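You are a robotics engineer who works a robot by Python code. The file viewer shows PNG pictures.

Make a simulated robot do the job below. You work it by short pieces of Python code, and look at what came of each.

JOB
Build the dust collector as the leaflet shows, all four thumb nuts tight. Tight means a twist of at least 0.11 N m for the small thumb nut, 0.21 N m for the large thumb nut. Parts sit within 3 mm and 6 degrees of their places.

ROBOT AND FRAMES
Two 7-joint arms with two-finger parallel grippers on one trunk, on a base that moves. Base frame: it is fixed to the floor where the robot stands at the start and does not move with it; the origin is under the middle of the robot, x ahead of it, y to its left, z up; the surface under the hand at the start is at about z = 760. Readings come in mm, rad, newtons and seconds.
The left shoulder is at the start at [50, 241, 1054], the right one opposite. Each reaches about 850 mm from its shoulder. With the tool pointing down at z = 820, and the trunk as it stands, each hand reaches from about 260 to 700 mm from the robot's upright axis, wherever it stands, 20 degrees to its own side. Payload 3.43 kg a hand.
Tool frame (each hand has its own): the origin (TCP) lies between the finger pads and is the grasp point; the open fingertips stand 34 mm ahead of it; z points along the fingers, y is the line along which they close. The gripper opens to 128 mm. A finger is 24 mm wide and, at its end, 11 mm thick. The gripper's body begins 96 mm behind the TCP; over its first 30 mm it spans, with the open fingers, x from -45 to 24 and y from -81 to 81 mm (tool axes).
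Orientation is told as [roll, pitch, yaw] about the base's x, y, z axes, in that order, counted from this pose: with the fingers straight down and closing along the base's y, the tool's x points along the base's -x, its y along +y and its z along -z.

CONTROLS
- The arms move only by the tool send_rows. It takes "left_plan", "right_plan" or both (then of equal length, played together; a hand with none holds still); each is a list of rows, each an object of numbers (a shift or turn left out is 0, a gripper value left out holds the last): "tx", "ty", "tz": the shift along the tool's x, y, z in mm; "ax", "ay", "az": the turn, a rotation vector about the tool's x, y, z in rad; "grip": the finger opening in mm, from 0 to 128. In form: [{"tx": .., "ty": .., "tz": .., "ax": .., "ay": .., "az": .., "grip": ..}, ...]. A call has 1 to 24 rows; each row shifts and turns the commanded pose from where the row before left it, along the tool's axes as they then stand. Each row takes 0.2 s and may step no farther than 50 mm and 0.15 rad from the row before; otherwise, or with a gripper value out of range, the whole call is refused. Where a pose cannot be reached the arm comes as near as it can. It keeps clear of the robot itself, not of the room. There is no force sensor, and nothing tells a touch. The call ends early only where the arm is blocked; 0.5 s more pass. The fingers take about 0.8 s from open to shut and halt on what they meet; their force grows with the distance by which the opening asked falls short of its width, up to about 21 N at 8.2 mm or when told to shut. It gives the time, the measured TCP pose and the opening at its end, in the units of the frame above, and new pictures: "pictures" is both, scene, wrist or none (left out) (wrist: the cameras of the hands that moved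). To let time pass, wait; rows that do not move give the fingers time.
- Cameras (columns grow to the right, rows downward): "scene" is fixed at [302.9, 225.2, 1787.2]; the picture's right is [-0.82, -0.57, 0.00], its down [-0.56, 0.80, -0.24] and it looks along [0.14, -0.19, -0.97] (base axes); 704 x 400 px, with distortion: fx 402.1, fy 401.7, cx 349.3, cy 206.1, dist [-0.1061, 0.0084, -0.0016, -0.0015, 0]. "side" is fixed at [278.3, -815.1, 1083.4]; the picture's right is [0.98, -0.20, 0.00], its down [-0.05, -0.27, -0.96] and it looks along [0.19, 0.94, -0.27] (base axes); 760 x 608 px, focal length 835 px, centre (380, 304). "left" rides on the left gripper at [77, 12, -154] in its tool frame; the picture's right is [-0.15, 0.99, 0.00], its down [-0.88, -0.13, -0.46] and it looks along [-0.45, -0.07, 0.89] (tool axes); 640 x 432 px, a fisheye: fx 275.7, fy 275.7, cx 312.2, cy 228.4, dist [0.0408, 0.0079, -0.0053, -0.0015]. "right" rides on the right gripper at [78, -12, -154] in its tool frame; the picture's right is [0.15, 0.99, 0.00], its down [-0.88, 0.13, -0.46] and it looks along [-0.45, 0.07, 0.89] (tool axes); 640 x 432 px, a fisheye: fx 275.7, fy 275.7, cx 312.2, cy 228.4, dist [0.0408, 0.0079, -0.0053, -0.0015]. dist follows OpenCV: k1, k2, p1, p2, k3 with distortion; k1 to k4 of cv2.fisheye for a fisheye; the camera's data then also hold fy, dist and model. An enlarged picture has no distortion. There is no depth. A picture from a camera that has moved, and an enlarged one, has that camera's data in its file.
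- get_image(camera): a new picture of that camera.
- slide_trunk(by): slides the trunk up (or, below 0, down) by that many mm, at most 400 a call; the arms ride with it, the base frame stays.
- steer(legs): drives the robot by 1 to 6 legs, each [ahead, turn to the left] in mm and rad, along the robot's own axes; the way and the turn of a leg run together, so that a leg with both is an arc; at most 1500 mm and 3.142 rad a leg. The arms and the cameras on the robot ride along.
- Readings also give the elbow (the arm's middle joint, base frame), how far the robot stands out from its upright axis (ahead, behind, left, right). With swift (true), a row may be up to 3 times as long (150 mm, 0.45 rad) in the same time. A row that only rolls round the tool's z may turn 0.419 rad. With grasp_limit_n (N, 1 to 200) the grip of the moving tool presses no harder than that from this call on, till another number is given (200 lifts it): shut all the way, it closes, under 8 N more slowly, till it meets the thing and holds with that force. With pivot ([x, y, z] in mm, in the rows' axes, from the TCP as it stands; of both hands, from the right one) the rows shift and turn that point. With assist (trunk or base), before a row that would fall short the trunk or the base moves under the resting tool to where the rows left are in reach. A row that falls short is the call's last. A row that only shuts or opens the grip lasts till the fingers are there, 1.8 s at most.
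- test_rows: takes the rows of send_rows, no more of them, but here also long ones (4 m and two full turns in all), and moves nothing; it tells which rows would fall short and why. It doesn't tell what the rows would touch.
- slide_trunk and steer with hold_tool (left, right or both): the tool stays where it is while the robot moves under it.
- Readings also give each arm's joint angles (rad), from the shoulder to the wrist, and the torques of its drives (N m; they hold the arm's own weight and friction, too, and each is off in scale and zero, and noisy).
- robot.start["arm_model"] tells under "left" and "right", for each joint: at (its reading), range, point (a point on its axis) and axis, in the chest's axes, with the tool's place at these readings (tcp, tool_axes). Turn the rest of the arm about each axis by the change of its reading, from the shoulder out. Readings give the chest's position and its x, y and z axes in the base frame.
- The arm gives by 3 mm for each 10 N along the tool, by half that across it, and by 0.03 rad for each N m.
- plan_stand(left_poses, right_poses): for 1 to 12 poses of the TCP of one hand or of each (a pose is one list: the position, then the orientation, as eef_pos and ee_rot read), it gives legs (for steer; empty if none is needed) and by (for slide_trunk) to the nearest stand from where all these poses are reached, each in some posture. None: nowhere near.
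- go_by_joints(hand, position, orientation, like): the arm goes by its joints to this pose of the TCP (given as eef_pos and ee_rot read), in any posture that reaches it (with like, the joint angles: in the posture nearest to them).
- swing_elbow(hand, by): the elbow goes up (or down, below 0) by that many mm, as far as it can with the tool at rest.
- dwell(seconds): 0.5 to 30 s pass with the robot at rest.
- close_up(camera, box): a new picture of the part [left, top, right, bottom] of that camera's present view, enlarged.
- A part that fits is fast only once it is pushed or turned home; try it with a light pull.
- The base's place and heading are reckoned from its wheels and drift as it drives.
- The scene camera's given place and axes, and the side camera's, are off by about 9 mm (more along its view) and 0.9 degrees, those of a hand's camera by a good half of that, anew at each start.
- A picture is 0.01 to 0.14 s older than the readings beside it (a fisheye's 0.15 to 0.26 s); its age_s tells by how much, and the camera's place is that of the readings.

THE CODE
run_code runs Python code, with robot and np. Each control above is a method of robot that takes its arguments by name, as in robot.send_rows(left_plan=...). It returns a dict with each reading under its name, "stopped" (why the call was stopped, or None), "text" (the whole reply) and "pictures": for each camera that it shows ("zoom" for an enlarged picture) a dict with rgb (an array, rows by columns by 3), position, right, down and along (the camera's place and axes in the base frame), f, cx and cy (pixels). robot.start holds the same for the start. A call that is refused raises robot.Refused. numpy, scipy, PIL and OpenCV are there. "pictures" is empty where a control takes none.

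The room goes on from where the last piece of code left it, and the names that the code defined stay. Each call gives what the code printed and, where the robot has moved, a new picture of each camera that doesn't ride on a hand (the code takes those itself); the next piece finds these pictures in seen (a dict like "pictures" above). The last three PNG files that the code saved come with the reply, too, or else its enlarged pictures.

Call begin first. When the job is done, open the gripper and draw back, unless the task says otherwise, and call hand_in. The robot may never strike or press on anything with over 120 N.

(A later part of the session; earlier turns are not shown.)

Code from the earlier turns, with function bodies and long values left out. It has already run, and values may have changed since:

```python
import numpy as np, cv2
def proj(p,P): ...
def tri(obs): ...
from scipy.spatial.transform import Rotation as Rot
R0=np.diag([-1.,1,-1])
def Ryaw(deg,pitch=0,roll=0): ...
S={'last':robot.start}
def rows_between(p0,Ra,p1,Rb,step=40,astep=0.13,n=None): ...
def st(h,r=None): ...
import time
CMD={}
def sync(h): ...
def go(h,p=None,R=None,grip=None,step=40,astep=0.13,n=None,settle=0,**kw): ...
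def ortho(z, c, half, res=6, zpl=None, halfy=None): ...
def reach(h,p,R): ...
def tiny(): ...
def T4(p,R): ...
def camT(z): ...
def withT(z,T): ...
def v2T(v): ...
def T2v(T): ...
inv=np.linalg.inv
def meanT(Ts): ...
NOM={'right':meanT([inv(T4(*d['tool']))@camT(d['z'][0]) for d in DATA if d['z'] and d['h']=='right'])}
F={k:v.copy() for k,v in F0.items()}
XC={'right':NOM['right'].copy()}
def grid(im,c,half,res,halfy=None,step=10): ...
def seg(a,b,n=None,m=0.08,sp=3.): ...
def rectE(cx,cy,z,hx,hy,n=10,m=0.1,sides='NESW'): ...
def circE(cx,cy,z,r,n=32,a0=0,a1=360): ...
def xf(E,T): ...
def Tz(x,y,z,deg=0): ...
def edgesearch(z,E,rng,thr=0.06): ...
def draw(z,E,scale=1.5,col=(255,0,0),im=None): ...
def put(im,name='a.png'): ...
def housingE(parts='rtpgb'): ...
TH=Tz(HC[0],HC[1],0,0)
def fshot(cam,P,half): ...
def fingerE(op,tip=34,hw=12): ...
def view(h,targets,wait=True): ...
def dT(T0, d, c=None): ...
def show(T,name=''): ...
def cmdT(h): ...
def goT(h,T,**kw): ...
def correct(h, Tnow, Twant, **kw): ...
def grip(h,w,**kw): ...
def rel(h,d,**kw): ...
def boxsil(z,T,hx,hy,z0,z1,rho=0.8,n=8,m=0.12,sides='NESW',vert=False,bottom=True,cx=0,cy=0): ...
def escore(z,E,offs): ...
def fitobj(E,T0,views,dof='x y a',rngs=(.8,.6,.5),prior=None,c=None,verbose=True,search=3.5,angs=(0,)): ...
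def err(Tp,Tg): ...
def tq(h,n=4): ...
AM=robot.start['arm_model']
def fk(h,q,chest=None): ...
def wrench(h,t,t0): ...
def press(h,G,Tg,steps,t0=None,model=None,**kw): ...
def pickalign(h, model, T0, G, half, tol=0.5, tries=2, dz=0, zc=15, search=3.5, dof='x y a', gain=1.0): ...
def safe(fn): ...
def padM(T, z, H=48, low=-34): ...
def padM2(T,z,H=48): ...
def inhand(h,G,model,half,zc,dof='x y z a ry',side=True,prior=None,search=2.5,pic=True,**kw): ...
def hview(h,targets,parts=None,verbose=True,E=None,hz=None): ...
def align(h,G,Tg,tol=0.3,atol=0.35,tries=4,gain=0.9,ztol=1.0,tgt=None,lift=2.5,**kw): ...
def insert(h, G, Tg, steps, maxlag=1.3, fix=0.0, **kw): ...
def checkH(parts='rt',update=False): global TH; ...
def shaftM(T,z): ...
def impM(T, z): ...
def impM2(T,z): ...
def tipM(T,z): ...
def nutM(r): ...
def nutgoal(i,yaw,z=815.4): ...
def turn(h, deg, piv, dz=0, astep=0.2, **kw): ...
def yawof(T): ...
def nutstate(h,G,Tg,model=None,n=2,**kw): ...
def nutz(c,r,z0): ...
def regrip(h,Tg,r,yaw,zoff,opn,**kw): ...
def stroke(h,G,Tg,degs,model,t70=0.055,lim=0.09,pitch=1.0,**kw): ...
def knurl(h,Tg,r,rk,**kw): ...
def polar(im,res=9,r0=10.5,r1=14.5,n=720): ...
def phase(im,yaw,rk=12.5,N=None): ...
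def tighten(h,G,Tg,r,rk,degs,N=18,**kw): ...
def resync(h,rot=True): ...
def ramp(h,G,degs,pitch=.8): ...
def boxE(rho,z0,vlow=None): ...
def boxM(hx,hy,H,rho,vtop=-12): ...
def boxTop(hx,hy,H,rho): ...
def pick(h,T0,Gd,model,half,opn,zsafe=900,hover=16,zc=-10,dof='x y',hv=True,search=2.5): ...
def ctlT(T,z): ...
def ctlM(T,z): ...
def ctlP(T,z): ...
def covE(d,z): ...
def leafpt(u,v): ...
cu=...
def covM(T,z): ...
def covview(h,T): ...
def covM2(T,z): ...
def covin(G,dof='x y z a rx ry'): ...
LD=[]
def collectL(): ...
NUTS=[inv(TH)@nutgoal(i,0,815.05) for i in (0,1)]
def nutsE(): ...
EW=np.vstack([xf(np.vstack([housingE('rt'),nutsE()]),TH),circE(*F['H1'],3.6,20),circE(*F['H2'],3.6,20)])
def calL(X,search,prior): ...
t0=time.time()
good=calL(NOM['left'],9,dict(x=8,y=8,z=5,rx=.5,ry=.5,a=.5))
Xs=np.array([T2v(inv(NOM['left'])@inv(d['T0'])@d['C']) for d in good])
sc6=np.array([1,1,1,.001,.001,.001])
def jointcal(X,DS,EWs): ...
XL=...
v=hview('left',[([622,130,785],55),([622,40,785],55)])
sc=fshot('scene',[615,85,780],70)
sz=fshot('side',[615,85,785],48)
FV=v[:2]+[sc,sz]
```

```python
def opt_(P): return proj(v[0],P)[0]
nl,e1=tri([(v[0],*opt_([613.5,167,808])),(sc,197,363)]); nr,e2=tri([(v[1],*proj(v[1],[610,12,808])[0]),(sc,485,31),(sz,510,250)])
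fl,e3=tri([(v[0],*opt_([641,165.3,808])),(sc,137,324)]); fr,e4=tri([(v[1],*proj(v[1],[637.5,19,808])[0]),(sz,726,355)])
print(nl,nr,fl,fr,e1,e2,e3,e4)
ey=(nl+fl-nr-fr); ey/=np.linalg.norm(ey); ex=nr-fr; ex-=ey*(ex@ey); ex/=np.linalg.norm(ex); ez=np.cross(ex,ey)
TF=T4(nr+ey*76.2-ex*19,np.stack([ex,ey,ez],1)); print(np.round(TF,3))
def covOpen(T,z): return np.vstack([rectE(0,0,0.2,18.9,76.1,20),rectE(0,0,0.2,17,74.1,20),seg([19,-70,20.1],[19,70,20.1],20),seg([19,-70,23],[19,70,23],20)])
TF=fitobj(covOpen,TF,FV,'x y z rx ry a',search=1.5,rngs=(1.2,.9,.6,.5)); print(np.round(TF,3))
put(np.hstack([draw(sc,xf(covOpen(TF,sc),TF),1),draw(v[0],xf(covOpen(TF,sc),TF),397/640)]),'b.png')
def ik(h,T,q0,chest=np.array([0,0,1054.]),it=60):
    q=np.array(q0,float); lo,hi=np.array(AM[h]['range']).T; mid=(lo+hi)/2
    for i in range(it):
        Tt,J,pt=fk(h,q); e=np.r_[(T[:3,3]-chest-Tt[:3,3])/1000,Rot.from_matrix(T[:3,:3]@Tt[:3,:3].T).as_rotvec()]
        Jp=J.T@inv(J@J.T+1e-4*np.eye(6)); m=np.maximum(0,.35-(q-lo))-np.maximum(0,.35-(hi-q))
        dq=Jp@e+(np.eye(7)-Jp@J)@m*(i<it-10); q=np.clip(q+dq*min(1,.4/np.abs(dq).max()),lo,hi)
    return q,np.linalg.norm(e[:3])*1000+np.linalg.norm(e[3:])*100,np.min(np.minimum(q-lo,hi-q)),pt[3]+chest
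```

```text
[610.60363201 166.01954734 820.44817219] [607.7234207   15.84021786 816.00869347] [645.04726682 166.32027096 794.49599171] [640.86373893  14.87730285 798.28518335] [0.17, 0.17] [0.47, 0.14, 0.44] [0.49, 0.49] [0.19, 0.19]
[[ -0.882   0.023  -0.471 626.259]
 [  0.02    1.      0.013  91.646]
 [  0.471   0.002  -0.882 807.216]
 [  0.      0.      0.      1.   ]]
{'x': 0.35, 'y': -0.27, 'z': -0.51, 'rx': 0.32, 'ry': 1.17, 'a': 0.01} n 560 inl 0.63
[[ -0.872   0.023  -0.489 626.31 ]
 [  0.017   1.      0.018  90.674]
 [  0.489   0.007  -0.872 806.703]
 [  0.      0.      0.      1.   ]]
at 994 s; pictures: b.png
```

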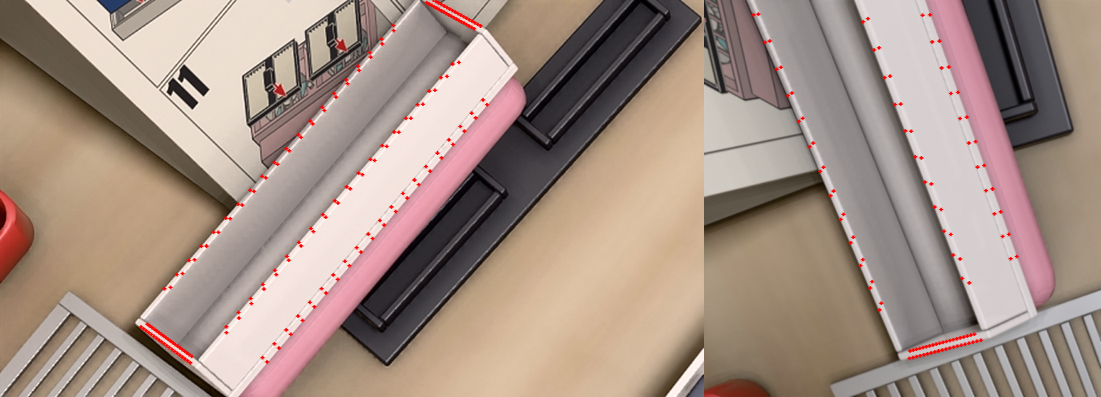

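```python
tiny()
yawc=np.degrees(np.arctan2(-TF[0,1],TF[1,1]))
ey=TF[:3,1]; ez=np.array([0,0,-1.]); ez-=ey*(ez@ey); ez/=np.linalg.norm(ez); Rl=np.stack([np.cross(ey,ez),ey,ez],1)
W=TF@Tz(0,75.1,0)
ne=(W@[17,0,0,1])[:3]; xw=-Rl[:,0]; up=-ez
fe=(W@[-17,0,0,1])[:3]; dfar=TF[:3,2]
s=((ne-fe)@xw+1.3+24+0.8)/(dfar@xw); tipz=(fe+s*dfar-ne)@up; print('far wall depth',s,'tip below near edge',tipz)
pL=ne+xw*13.3+up*(tipz+1.0+34); TLp=T4(pL,Rl); show(TLp,'left pinch')
for x in(-12,12): print(np.round((inv(TF)@TLp@[x,0,34,1])[:3],1))
GL=inv(TLp)@TF
print(reach('left',pL+[0,0,60],Rl)); print(reach('left',pL,Rl))
GRh=inv(T4([0,0,42.7-28+34],Ryaw(-90)))
for yw in (15,25,5):
  for pc in ([430,-80,955],[400,-60,955]):
    TLh=T4(pc,Rot.from_euler('z',yw,degrees=True).as_matrix()@Rot.from_euler('x',-90,degrees=True).as_matrix()@R0); TC=TLh@GL
    for flip in (0,180):
        TR=TC@Tz(0,0,0,flip)@inv(GRh)
        if TR[2,0]<0: continue
        ql=ik('left',TLh,S['last']['left_joint angles']); qr=ik('right',TR,[1.8,.6,-1.5,1.7,-1.3,1.3,-.5])
        print(yw,pc,flip,'L',np.round(ql[0],2),round(ql[1],1),round(ql[2],2),np.round(ql[3]),'R',np.round(TR[:3,3]),np.round(TR[:3,2],2),np.round(qr[0],2),round(qr[1],1),round(qr[2],2),np.round(qr[3]))
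```

```text
far wall depth 7.252453322607264 tip below near edge -22.964931508641484
left pinch [626.53 165.64 827.61] [ 0.42  0.   -1.33]
[-15.8  75.1   6.8]
[ 5.1 75.1 18.5]
every row is in reach
every row is in reach
15 [430, -80, 955] 180 L [ 1.51  0.71 -1.84  2.07 -1.46 -0.26 -1.86] 0.0 0.45 [ 296.  429. 1033.] R [ 425. -146. 1030.] [0.25 0.97 0.  ] [ 1.06  1.39 -1.09  2.08 -0.11  0.66 -1.54] 0.0 0.44 [ 117. -543. 1027.]
15 [400, -60, 955] 180 L [ 1.45  0.82 -1.81  2.19 -1.36 -0.24 -2.03] 0.0 0.32 [ 274.  454. 1023.] R [ 395. -126. 1030.] [0.25 0.97 0.  ] [ 1.04  1.44 -1.09  2.21 -0.08  0.57 -1.58] 0.0 0.3 [ 104. -546. 1033.]
25 [430, -80, 955] 180 L [ 0.69  0.59 -0.99  2.19 -2.51  0.4  -1.25] 0.0 0.33 [229. 399. 855.] R [ 436. -146. 1030.] [0.08 1.   0.  ] [ 1.08  1.24 -1.06  1.87 -0.2   0.92 -1.46] 0.0 0.65 [ 157. -529. 1007.]
25 [400, -60, 955] 180 L [ 0.58  0.65 -0.91  2.31 -2.51  0.43 -1.29] 0.0 0.2 [200. 415. 845.] R [ 406. -126. 1030.] [0.08 1.   0.  ] [ 1.05  1.29 -1.05  2.01 -0.18  0.82 -1.48] 0.0 0.5 [ 143. -534. 1012.]
5 [430, -80, 955] 180 L [ 0.93  0.65 -1.12  1.92 -0.92  0.41 -2.65] 0.0 0.35 [263. 413. 907.] R [ 413. -145. 1030.] [0.41 0.91 0.  ] [ 1.11  1.52 -1.19  2.28  0.04  0.4  -1.69] 0.0 0.24 [  84. -550. 1045.]
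5 [400, -60, 955] 180 L [ 0.9   0.75 -1.13  2.05 -0.9   0.37 -2.65] 0.0 0.35 [243. 439. 913.] R [ 383. -125. 1030.] [0.41 0.91 0.  ] [ 1.26  1.56 -1.36  2.41  0.13  0.3  -1.79] 0.0 0.11 [  73. -551. 1051.]
at 994 s; pictures: scene, side, t.png
```

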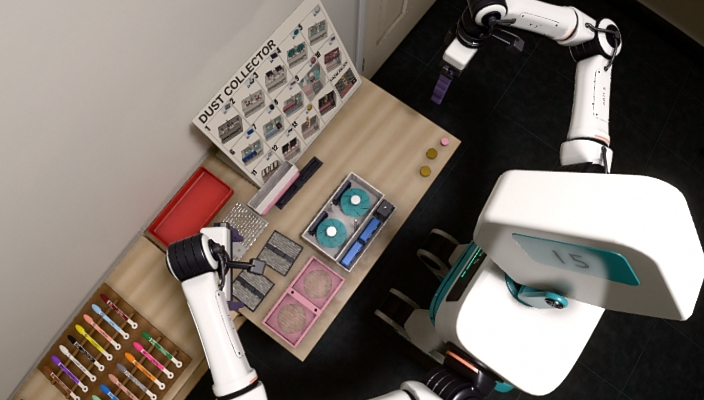

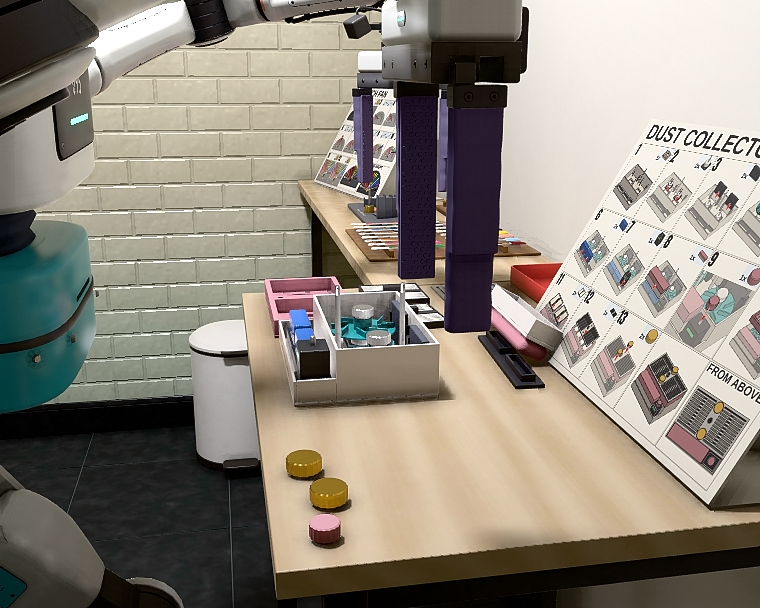

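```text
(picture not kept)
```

```python
go('left',[590,190,930],Ryaw(0),grip=18); goT('left',dT(TLp,dict(z=32)),step=20)
def pinchcheck():
    v=view('left',[((TF@[0,55,5,1])[:3],42),((TF@[0,-30,5,1])[:3],55)])
    Tp=fitobj(covOpen,TF,v,'x y z',search=3,prior=dict(z=.7),verbose=False); e=err(S['Tt'],Tp@inv(GL)); print(np.round(e,2),'cover',np.round(err(Tp,TF)[:3],2),S['fit']); return v,Tp,e
v,Tp,e=pinchcheck()
correct('left',S['Tt'],dT(Tp@inv(GL),dict(z=24)),step=5)
v,Tp,e=pinchcheck()
rel('left',[-.5*e[0],-.5*e[1],-12],step=4)
v,Tp,e=pinchcheck()
rel('left',[-.5*e[0],-.5*e[1],-e[2]+.3],step=3)
v,Tp,e=pinchcheck(); st('left')
put(draw(v[0],xf(covOpen(Tp,0),Tp),.9))
```

```text
[-0.23  0.32 31.34  0.08 -0.37 -0.35] cover [-0.33 -0.57  0.32] (201, 0.582089552238806)
[-0.02 -0.14 24.01 -0.22  0.11  0.26] cover [-0.1  -0.09  0.29] (202, 0.599009900990099)
[ 0.24 -0.07 12.98 -0.2   0.13  0.23] cover [-0.68 -0.29  0.43] (190, 0.6105263157894737)
[ 0.06 -0.02 -0.14 -0.19  0.11  0.23] cover [-1.08  0.09  0.13] (198, 0.5555555555555556)
left t 1003.0 pos [625.8 165.3 827.4] rpy [ 0.2  0.2 -1.1] open 18.1 q [ 1.69  0.23 -1.84  0.76 -1.31  1.49 -2.66] chest z 1054.0
at 1003 s; pictures: scene, side, a.png
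```

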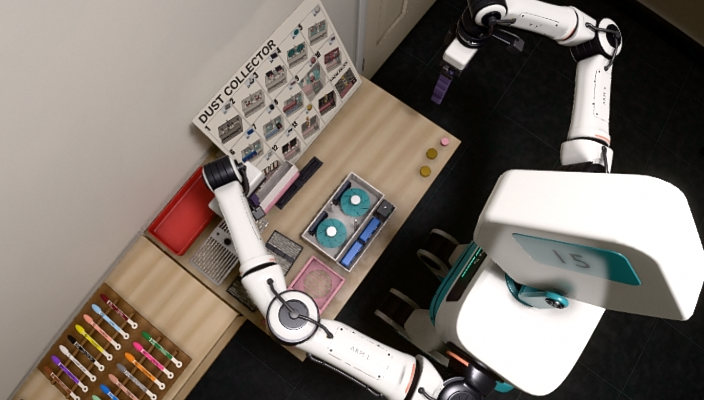

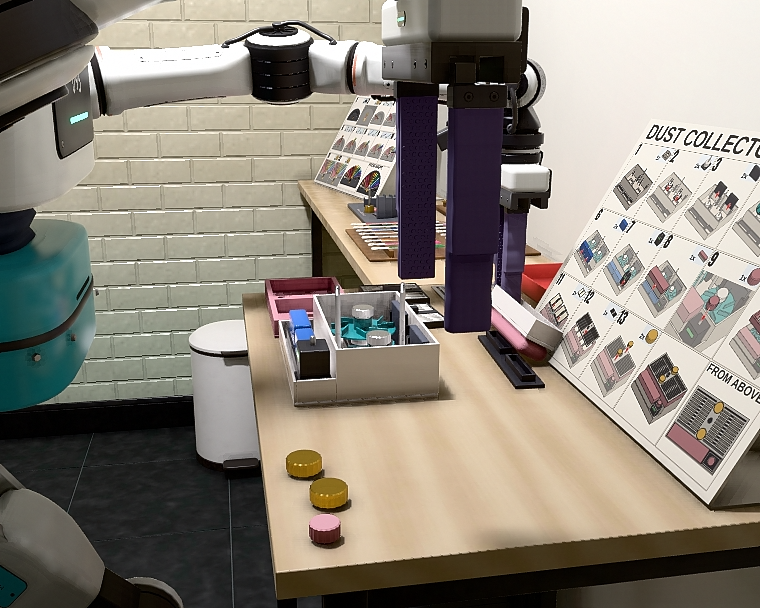

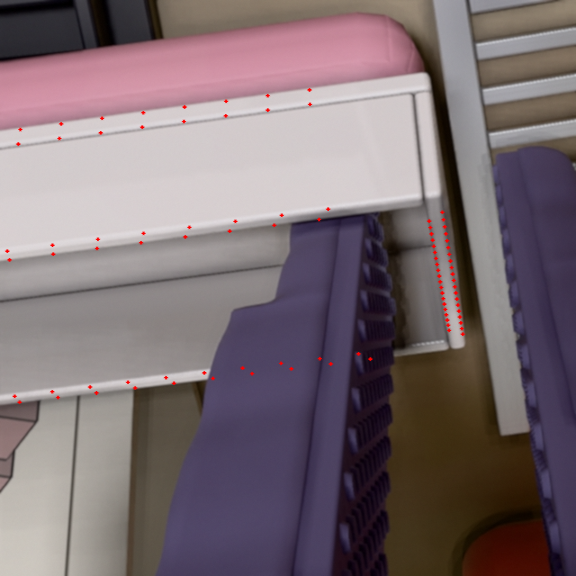

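```python
print(grip('left',0))
def covL(verbose=True):
    Tq=cmdT('left')@GL; v=view('left',[((Tq@[0,50,5,1])[:3],45),((Tq@[0,-35,5,1])[:3],55)])
    best=None
    for rx in (0,1.5,-1.5):
        Ti=S['Tt']@GL; c=(Ti@[0,75,8,1])[:3]; Ti=T4(c,np.eye(3))@T4([0,0,0],Rot.from_rotvec(np.radians(rx)*Ti[:3,0]).as_matrix())@T4(-c,np.eye(3))@Ti
        Tp=fitobj(covOpen,Ti,v,'x y z rx ry a',search=1.5,prior=dict(z=1,rx=1.5,ry=1.5,a=1.5),verbose=False,c=c,rngs=(1.2,.9,.6,.5)); sc_=S['fit'][0]*S['fit'][1]
        if best is None or sc_>best[0]: best=(sc_,Tp,S['fit'])
    Tp=best[1]; print('in hand change',np.round(err(Tp,S['Tt']@GL),2),best[2],S['last']['left_opening']); return v,Tp
v,Tp=covL()
rel('left',[-1,0,8],step=2); v,Tp=covL()
robot.dwell(seconds=4); v,Tp=covL()
put(np.hstack([draw(z,xf(covOpen(Tp,0),Tp),.8) for z in v]))
```

```text
2.0
in hand change [ 0.01  0.35 -0.36 -0.14  0.85 -0.05] (172, 0.6162790697674418) 1.5
in hand change [ 0.59 -1.21 -2.39  1.67  0.56  0.53] (159, 0.660377358490566) 1.5
in hand change [ 0.27 -1.3  -1.55  0.88  0.72  0.27] (173, 0.6820809248554913) 1.5
at 1010 s; pictures: scene, side, a.png
```

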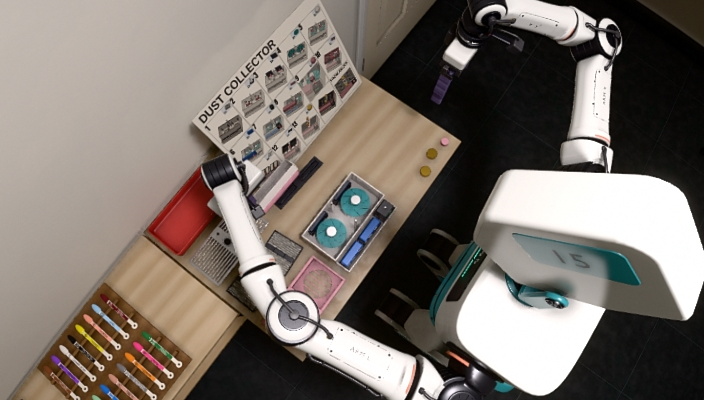

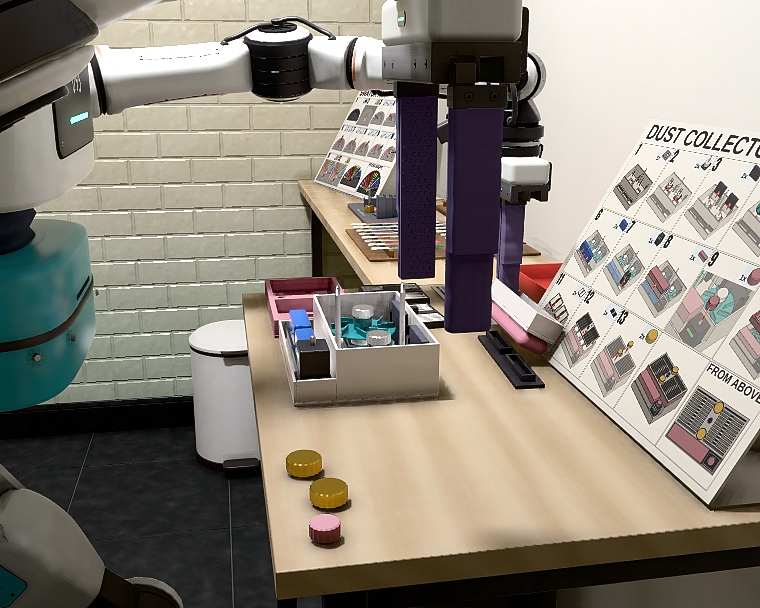

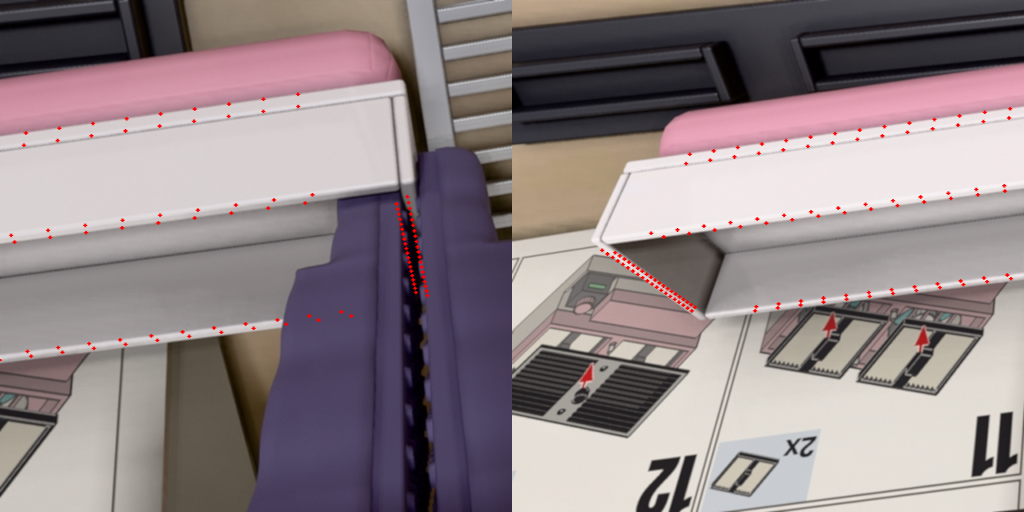

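```python
tiny()
rel('left',[-3,0,45],step=6); rel('left',[-70,0,10],step=10)
v,Tp=covL(); st('left')
def pathtest(h,Ts):
    p0,Ra=CMD[h]; rows=[]
    for T in Ts:
        rows+=rows_between(p0,Ra,T[:3,3],T[:3,:3],step=100,astep=0.35); p0,Ra=T[:3,3],T[:3,:3]
    return robot.test_rows(**{h+'_plan':rows})['text'][:260]
def RE(seq,a): return Rot.from_euler(seq,a,degrees=True).as_matrix()
for yw,ro,pc in [(15,-90,[480,-40,950]),(5,-90,[480,-40,950]),(25,-90,[480,-40,950]),(15,-75,[480,-40,950])]:
    TLh=T4(pc,RE('z',yw)@RE('x',ro)@R0); TC=TLh@GL; TR=TC@Tz(0,0,0,180)@inv(GRh)
    print(yw,ro,pc,'L',pathtest('left',[T4([540,60,900],R0),T4([510,0,930],RE('z',yw/2)@RE('x',ro/2)@R0),TLh]))
    print('   R',np.round(TR[:3,3]),pathtest('right',[T4([450,-300,1000],Ryaw(-90)),TR@Tz(0,0,-90),TR]))
```

```text
in hand change [-0.14  1.36  0.17 -0.25 -0.22 -0.27] (182, 0.6373626373626373) 1.5
left t 1014.9 pos [551.5 165.8 889.7] rpy [ 0.3  0.2 -1.1] open 1.5 q [ 1.88  0.46 -1.84  1.28 -1.27  1.53 -2.39] chest z 1051.7
15 -90 [480, -40, 950] L every row is in reach
   R [ 475. -106. 1025.] every row is in reach
5 -90 [480, -40, 950] L every row is in reach
   R [ 463. -105. 1025.] every row is in reach
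25 -90 [480, -40, 950] L every row is in reach
   R [ 486. -106. 1025.] every row is in reach
15 -75 [480, -40, 950] L every row is in reach
   R [ 479. -123. 1006.] every row is in reach
at 1015 s; pictures: scene, side, t.png
```

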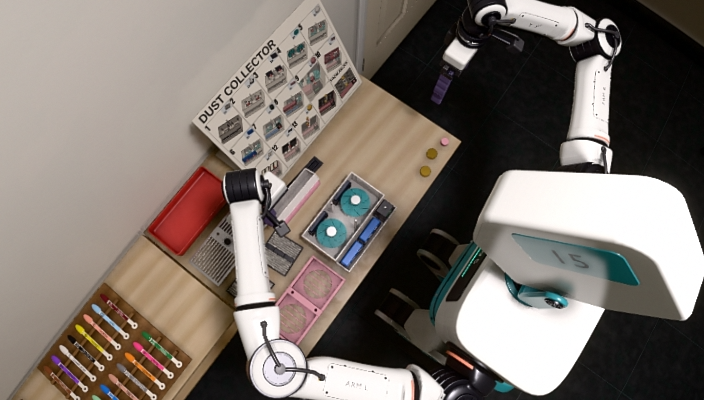

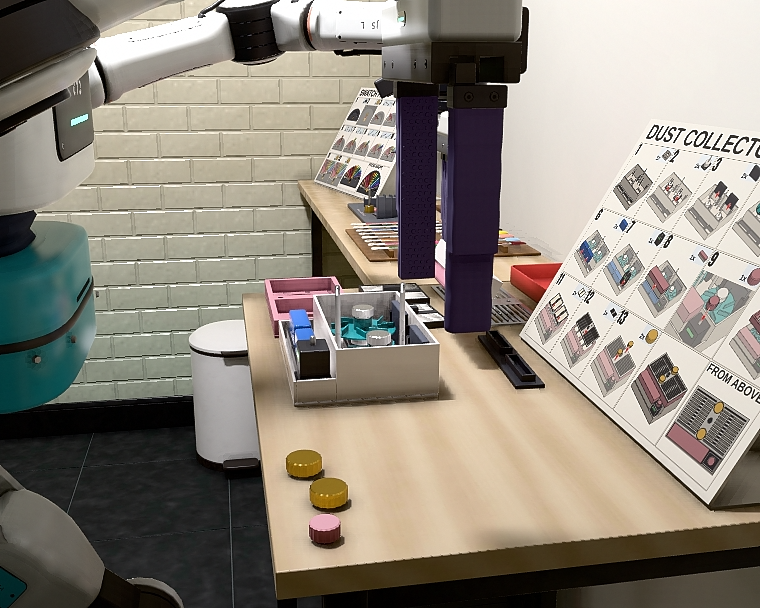

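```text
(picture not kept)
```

```python
TLh=T4([485,-40,978],RE('z',15)@RE('x',-90)@R0)
goT('left',T4([540,70,915],R0),step=15)
goT('left',T4([510,10,950],RE('z',7.5)@RE('x',-45)@R0),step=15,astep=.06); print(S['ok'],S['last']['left_opening'],S['last']['left_elbow'])
assert S['ok']
goT('left',TLh,step=15,astep=.06); st('left'); print(S['last']['left_elbow'])
v,Tp=covL(); TCh=Tp
TR=TCh@Tz(0,0,0,180)@inv(GRh); show(TR)
sync('right')
goT('right',T4([450,-320,1010],Ryaw(-90)),grip=62); goT('right',TR@Tz(0,0,-75),step=25,astep=.1); st('right')
vr=view('right',[((TCh@[0,0,35,1])[:3],85)])
def covAll(T,z): return np.vstack([rectE(0,0,23.2,18.9,76.1,20),rectE(0,0,42.7,12.4,68.6,20)])
put(draw(vr[0],xf(covAll(TCh,0),TCh),1))
```

```text
True 1.5 [306.1, 411.8, 1083.6]
left t 1023.3 pos [483.3 -40.  977.7] rpy [-90.1  -0.1  14.8] open 1.5 q [ 1.03  0.74 -1.14  1.91 -0.9   0.3  -2.58] chest z 1054.2
[258.1, 438.0, 935.4]
in hand change [ 0.05 -0.37 -0.22  0.36  0.21 -0.69] (199, 0.7386934673366834) 1.5
 [ 477.18 -106.18 1052.47] [-40.99 -89.66 -64.23]
right t 1030.4 pos [ 459.3 -178.4 1051.6] rpy [-144.3   89.6  110.5] open 61.6 q [ 1.49  1.38 -1.48  1.92 -0.01  0.77 -1.55] chest z 1050.9
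at 1031 s; pictures: scene, side, a.png
```

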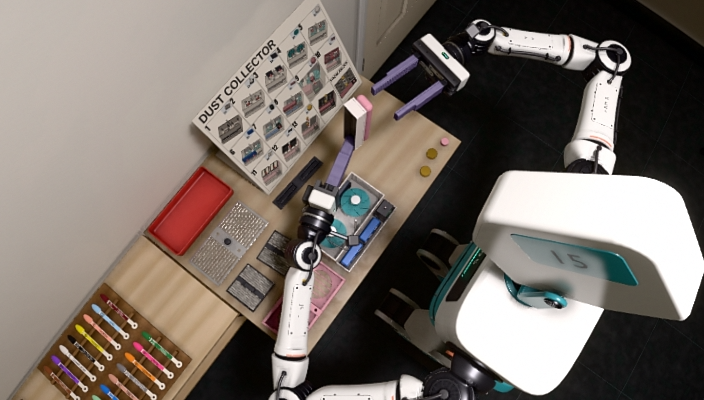

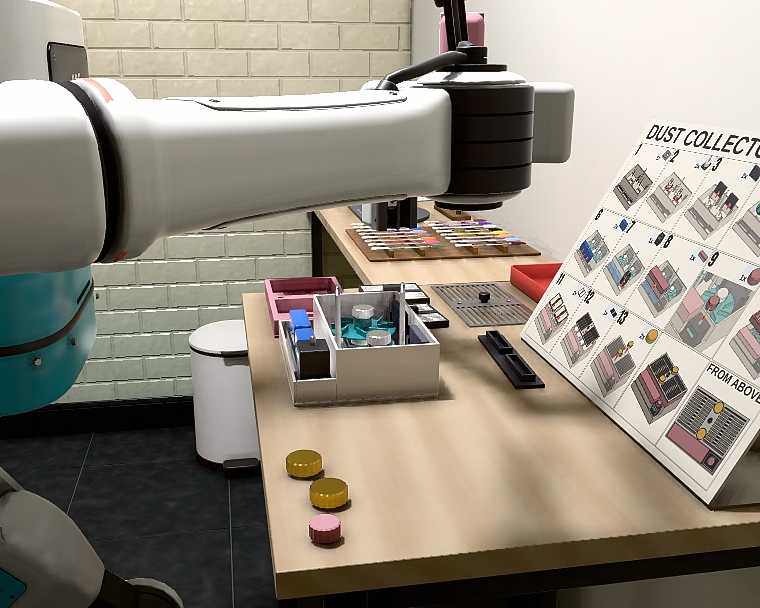

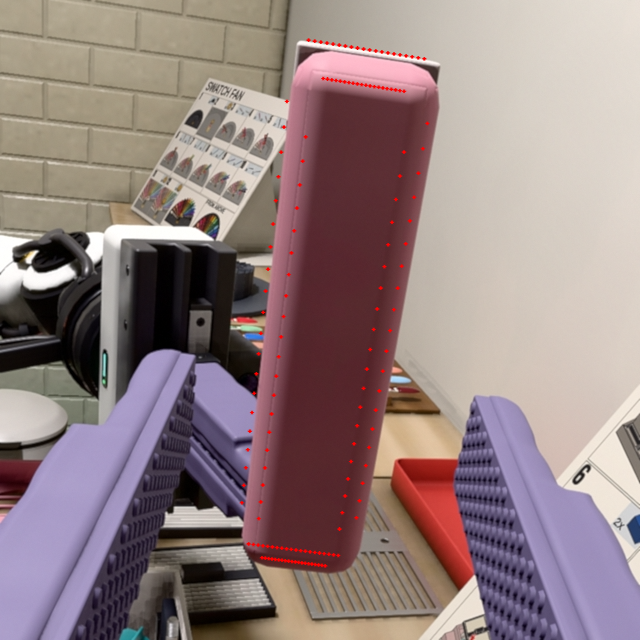

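```python
goT('right',TR@Tz(0,0,-12),step=12)
def covR(T):
    v=view('right',[((T@[0,-45,30,1])[:3],48),((T@[0,50,30,1])[:3],48)]); return v
def covM3(T,z): return np.vstack([boxsil(z,T,cu['hx'],cu['hy'],23,cu['H'],cu['rho'],n=16,m=.2,bottom=False),seg([-17,-76.1,23.1],[17,-76.1,23.1],14)])
vr=covR(TCh); Tt=S['Tt']
# fit in the tool frame so that x,y search runs across the view
def fittool(model,G,vs,Tt,dof='x y a',**kw):
    return fitobj(model,G,[withT(z,inv(Tt)@camT(z)) for z in vs],dof,**kw)
Gn_=fittool(covM3,inv(Tt)@TCh,vr,Tt,'x y a'); e=err(Gn_,Tz(0,0,12)@Tz(0,0,0)@GRh@Tz(0,0,0,180)); print(np.round(e,2))
goT('right',cmdT('right')@Tz(e[0],e[1],12+e[2],e[5]),step=6)
print('grip',grip('right',0)); vr=covR(TCh); Tt=S['Tt']
GR=fittool(covM3,GRh@Tz(0,0,0,180),vr,Tt,'x y a'); print(np.round(err(GR,GRh@Tz(0,0,0,180)),2))
put(np.hstack([draw(z,xf(covM3(Tt@GR,z),Tt@GR),.7) for z in vr]))
```

```text
{'x': 0.04, 'y': 0.13, 'a': -0.14} n 54 inl 0.65
[ 0.62 -0.16 -0.94  0.06 -0.13 -0.28]
grip 37.6
{'x': 0.09, 'y': -0.01, 'a': 0.06} n 52 inl 0.79
[-0.61  0.09  0.    0.    0.    0.06]
at 1035 s; pictures: scene, side, a.png
```

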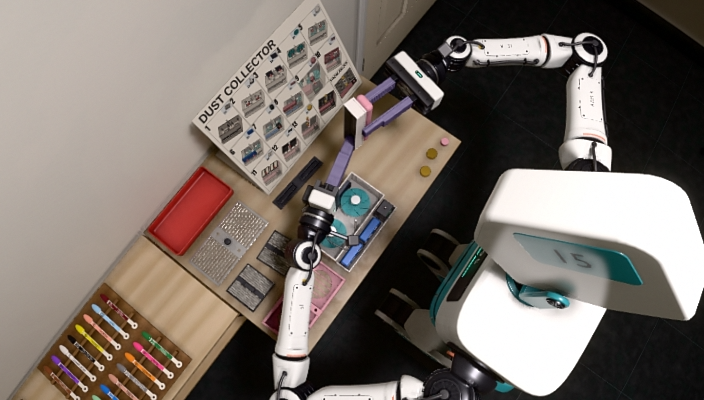

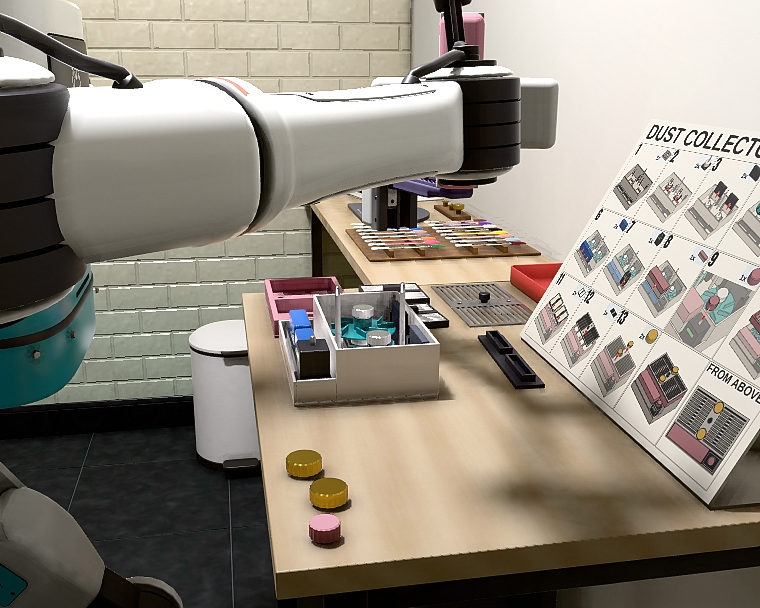

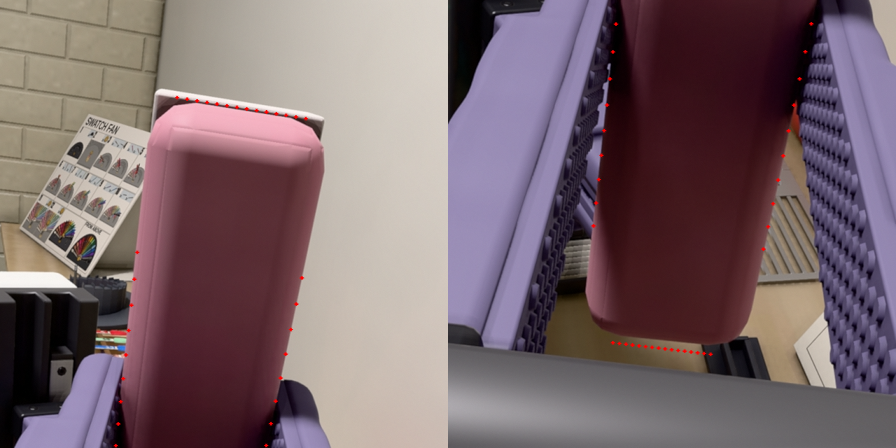

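```python
grip('left',14); goT('left',cmdT('left')@Tz(0,0,-50),step=8)
goT('left',T4([470,170,1000],RE('x',-60)@R0),step=30,astep=.1); goT('left',T4([430,330,980],R0),step=30,astep=.1); st('left')
GR=Tz(0.7,0,0)@GR
print(S['last']['right_opening'])
goT('right',T4([490,-170,930],Ryaw(-90)),step=15,astep=.06); st('right')
assert S['ok'] and S['last']['right_opening']>36
Tc=Tz(490,-170,759.1,0); GR=GR@Tz(0,0,0,180)
goT('right',dT(Tc,dict(z=10))@inv(GR),step=15)
v=covview('right',cmdT('right')@GR); sz=fshot('side',[490,-200,790],45)
Tp=fitobj(covM2,S['Tt']@GR,v+[sz],'x y z a rx ry',search=2.5,prior=dict(a=.5,rx=.7,ry=.5,z=1.5),rngs=(1.2,.9,.6,.5)); print(np.round(err(Tp,Tc),2)); GR=inv(S['Tt'])@Tp
put(np.hstack([draw(z,xf(covM2(Tp,z),Tp),s) for z,s in ((v[0],.76),(v[1],.76),(sz,.8))]))
```

```text
left t 1042.2 pos [430.9 331.  979.2] rpy [-0.2 -0.1  0.1] open 13.7 q [ 1.83  1.06 -1.38  1.75 -1.36  1.95 -2.4 ] chest z 1055.7
37.5
right t 1048.4 pos [ 490.6 -169.2  929.4] rpy [ -0.1   0.1 -90.2] open 37.5 q [ 2.13  0.55 -2.05  1.57 -1.09  1.43 -0.69] chest z 1059.0
{'x': -0.15, 'y': 0.12, 'z': -1.86, 'a': 0.13, 'rx': 0.04, 'ry': 0.64} n 159 inl 0.79
[ 0.37  0.65  7.3   0.23  0.76 -0.12]
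at 1051 s; pictures: scene, side, a.png
```

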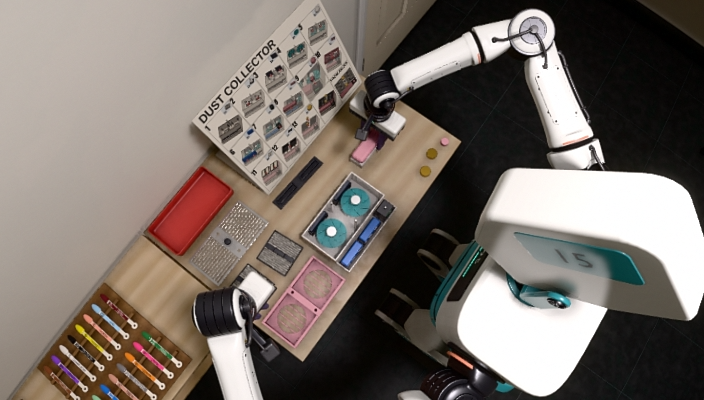

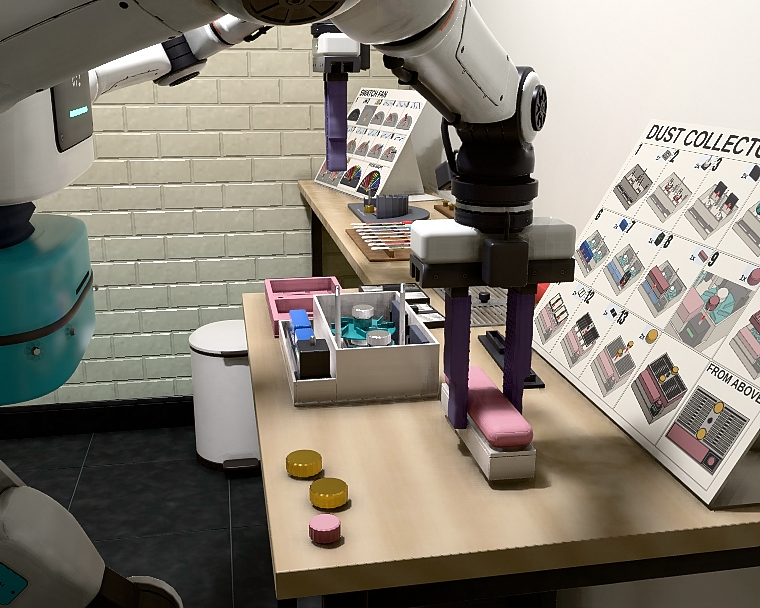

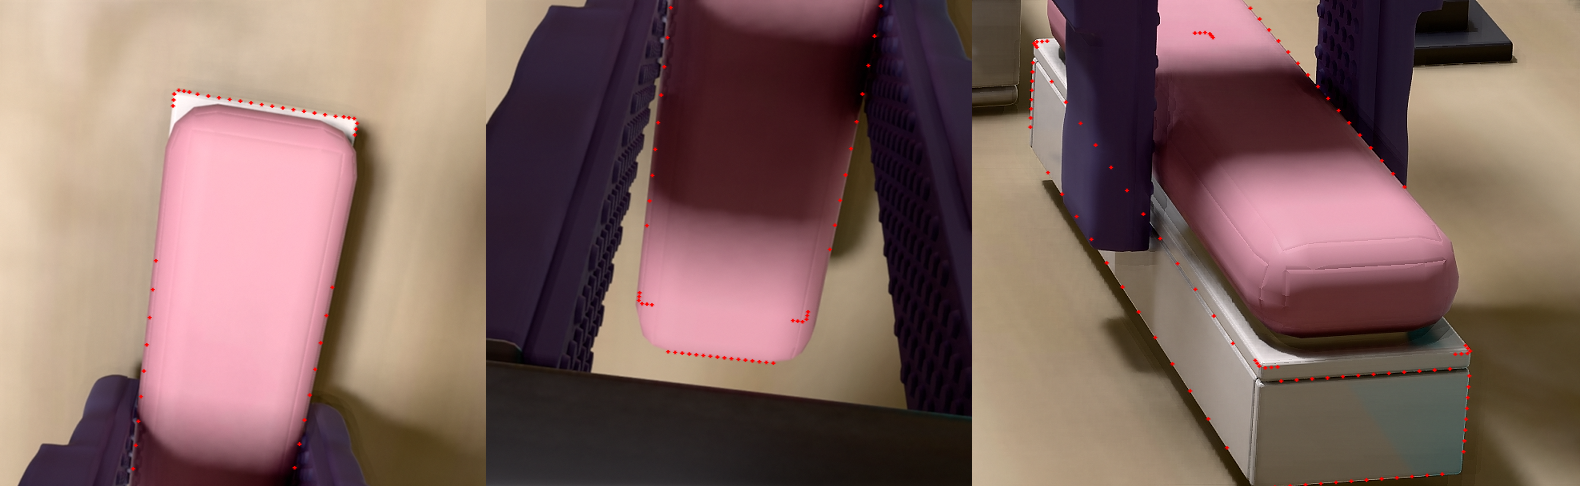

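```python
correct('right',S['Tt'],dT(Tc,dict(z=-0.3))@inv(GR),step=3)
grip('right',50)
Gd=inv(T4([0,0,cu['H']-11+34],Ryaw(-90)))
rel('right',[0,0,15],step=5)
def covmeas(T,dof='x y a',search=1.5):
    v=covview('right',T); sz=fshot('side',(T@[0,-30,25,1])[:3],45)
    Tp=fitobj(covM2,T,v+[sz],dof,search=search,prior=dict(a=.5,rx=1,ry=1.5,z=1.5),rngs=(1.2,.9,.6,.5),verbose=False); return v+[sz],Tp
for k in range(2):
    v,Tc=covmeas(Tc); e=err(S['Tt'],Tc@inv(Gd)); print(np.round(e,2),S['fit'])
    if k==0: correct('right',S['Tt'],Tc@inv(Gd),step=3)
print('grip',grip('right',0,grasp_limit_n=12))
v,Tc=covmeas(Tc); G=inv(S['Tt'])@Tc; print('vs plan',np.round(err(S['Tt']@G,S['Tt']@Gd),2))
rel('right',[0,0,3.5],step=2)
for k in range(3):
    v,Tp=covmeas(cmdT('right')@G if k==0 else Tp,'x y z a rx ry'); print('t',S['last']['time_s'],'slip',np.round(err(Tp,S['Tt']@G),2),'z',round(Tp[2,3],2),S['last']['right_opening'],S['fit']); robot.dwell(seconds=3)
put(np.hstack([draw(z,xf(covM2(Tp,z),Tp),s) for z,s in ((v[0],.6),(v[2],384/608))]))
```

```text
[-1.09  0.05 -0.81  0.05 -0.74 -0.11] (128, 0.7109375)
[ 1.11  0.61  1.5  -0.06  0.25 -0.04] (152, 0.7697368421052632)
grip 37.5
vs plan [ 0.17 -0.55 -1.33  0.07 -0.23 -0.02]
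t 1058.1 slip [-0.4  -1.19  0.97 -0.31  0.5  -0.18] z 762.18 37.5 (132, 0.7954545454545454)
t 1061.6 slip [-0.45 -1.22  0.98 -0.35  0.56 -0.22] z 762.15 37.5 (132, 0.7727272727272727)
t 1065.1 slip [-0.5  -1.23  0.91 -0.35  0.57 -0.22] z 762.16 37.5 (132, 0.8333333333333334)
at 1068 s; pictures: scene, side, a.png
```

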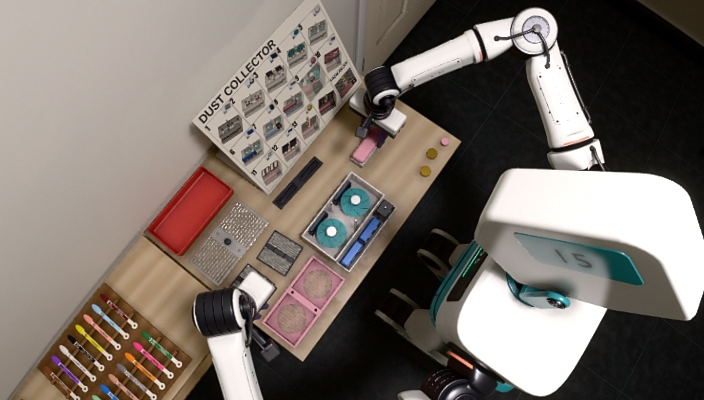

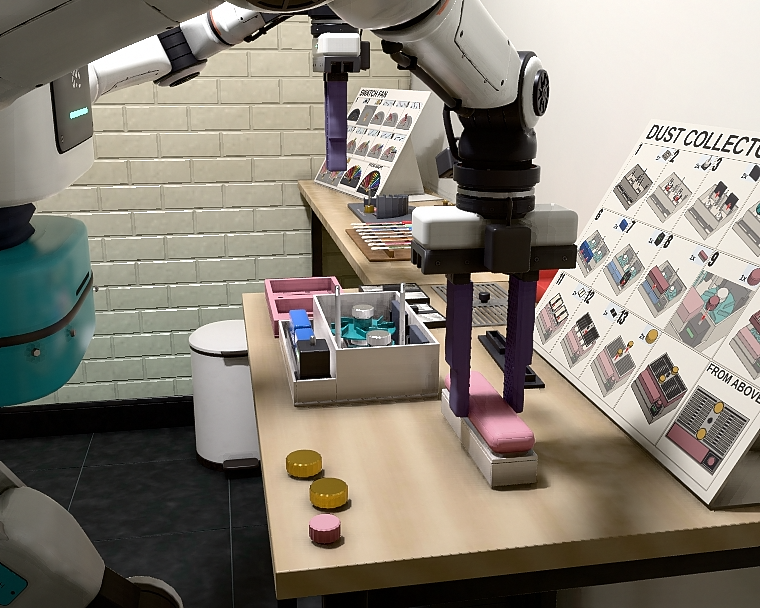

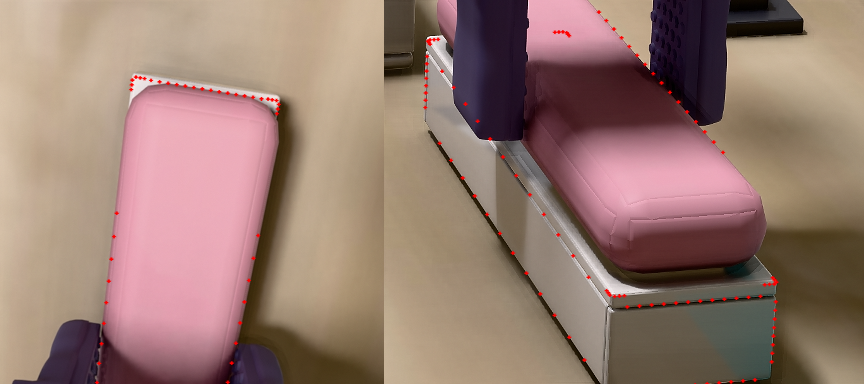

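```python
G=inv(S['Tt'])@Tp
for d in ([25,0,0],[-25,0,0],[0,25,0],[0,-25,0],[0,0,12],[0,0,-12]): rel('right',d,n=1)
v,Tp=covmeas(S['Tt']@G,'x y z a rx ry',search=2.5); e=err(Tp,S['Tt']@G); print('slip',np.round(e,2),S['last']['right_opening'])
assert S['last']['right_opening']>36.8 and abs(e[2])<1.2 and np.abs(e[3:]).max()<1.2
Tgoal=TH@Tz(-71.6,23.6,783.1)
goT('right',Tz(480,-165,795)@inv(G),step=8); goT('right',Tz(351,-150,800)@inv(G),step=12); print(S['last']['right_opening'])
goT('right',Tz(351,-145,835)@inv(G),step=8); print(S['last']['right_opening'])
assert S['last']['right_opening']>36.8
goT('right',dT(Tgoal,dict(z=52,x=-4))@inv(G),step=12); goT('right',dT(Tgoal,dict(z=38,x=-3))@inv(G),step=5); st('right')
G=covin(G); show(G)
```

```text
slip [ 0.18  0.06  0.35  0.1  -0.01  0.11] 37.5
37.5
37.5
right t 1082.7 pos [354.7  72.9 885.5] rpy [  0.1   0.2 -89.6] open 37.5 q [ 2.13 -0.04 -1.91  1.67 -1.02  1.21 -0.07] chest z 1058.6
loc (333, 0.6006006006006006)
{'x': -0.19, 'y': 0.43, 'z': 0.43, 'a': 0.22, 'rx': 0.45, 'ry': -0.07} n 168 inl 0.84
in hand change [ 0.31  1.93  0.43  0.45 -0.07  0.22] err [-1.81  2.72 37.    0.39 -0.01  0.51]
 [ 0.16 -0.   65.7 ] [ -0.17   0.27 -89.97]
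at 1083 s; pictures: scene, side, a.png
```

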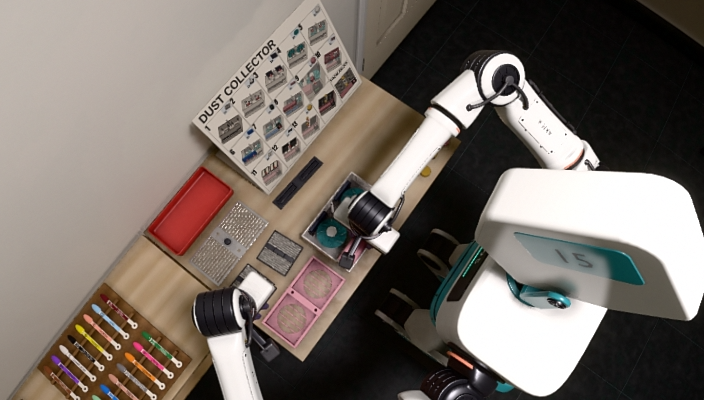

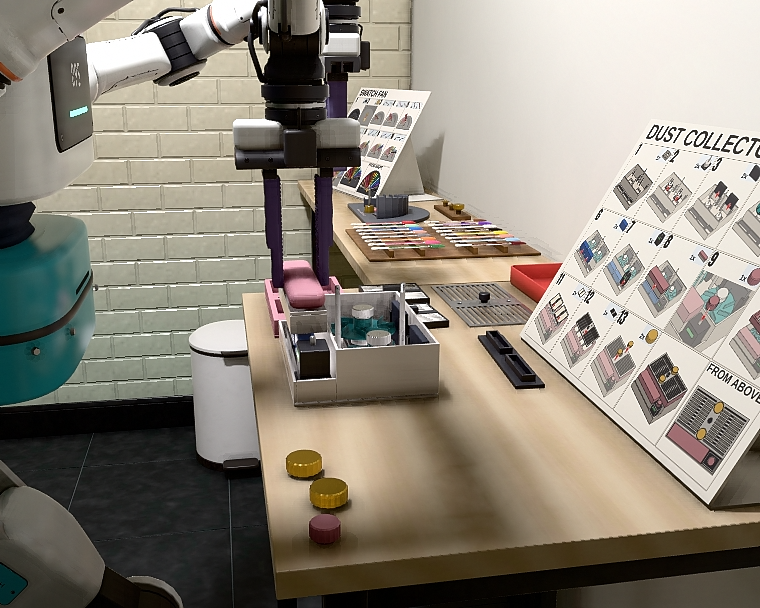

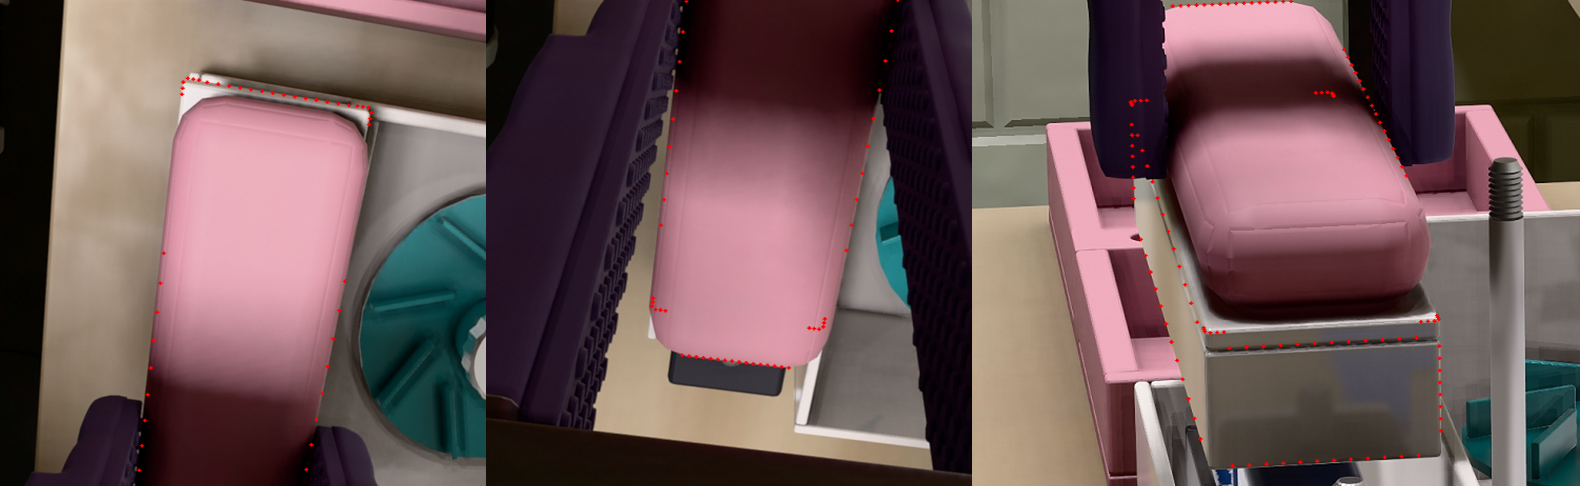

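```python
Tg2=dT(Tgoal,dict(ry=-2.5))
correct('right',S['Tt'],dT(Tgoal,dict(z=37,x=-2,ry=-1))@inv(G),step=3)
rel('right',[0,0,-18],step=4)
v,e=align('right',G,dT(Tg2,dict(z=10,x=-0.4)),tol=.4,atol=.25,gain=.5,tries=3)
G=covin(G); show(G)
```

```text
err [-1.92 -0.13  9.66  0.12  1.37 -0.39] 217 0.67
 err [-0.02  0.44 -0.4   0.41  0.27  0.09] 200 0.7
 err [ 0.04  0.3   0.41 -0.05  0.02  0.1 ] 189 0.62
loc (306, 0.6405228758169934)
{'x': -0.1, 'y': 0.09, 'z': -0.03, 'a': 0.09, 'rx': -0.33, 'ry': -0.17} n 146 inl 0.74
in hand change [-0.   -0.01 -0.03 -0.33 -0.17  0.09] err [-0.52  0.37 10.65 -0.38 -2.64  0.18]
 [ 0.15 -0.01 65.73] [  0.16   0.1  -90.08]
at 1090 s; pictures: scene, side, a.png
```

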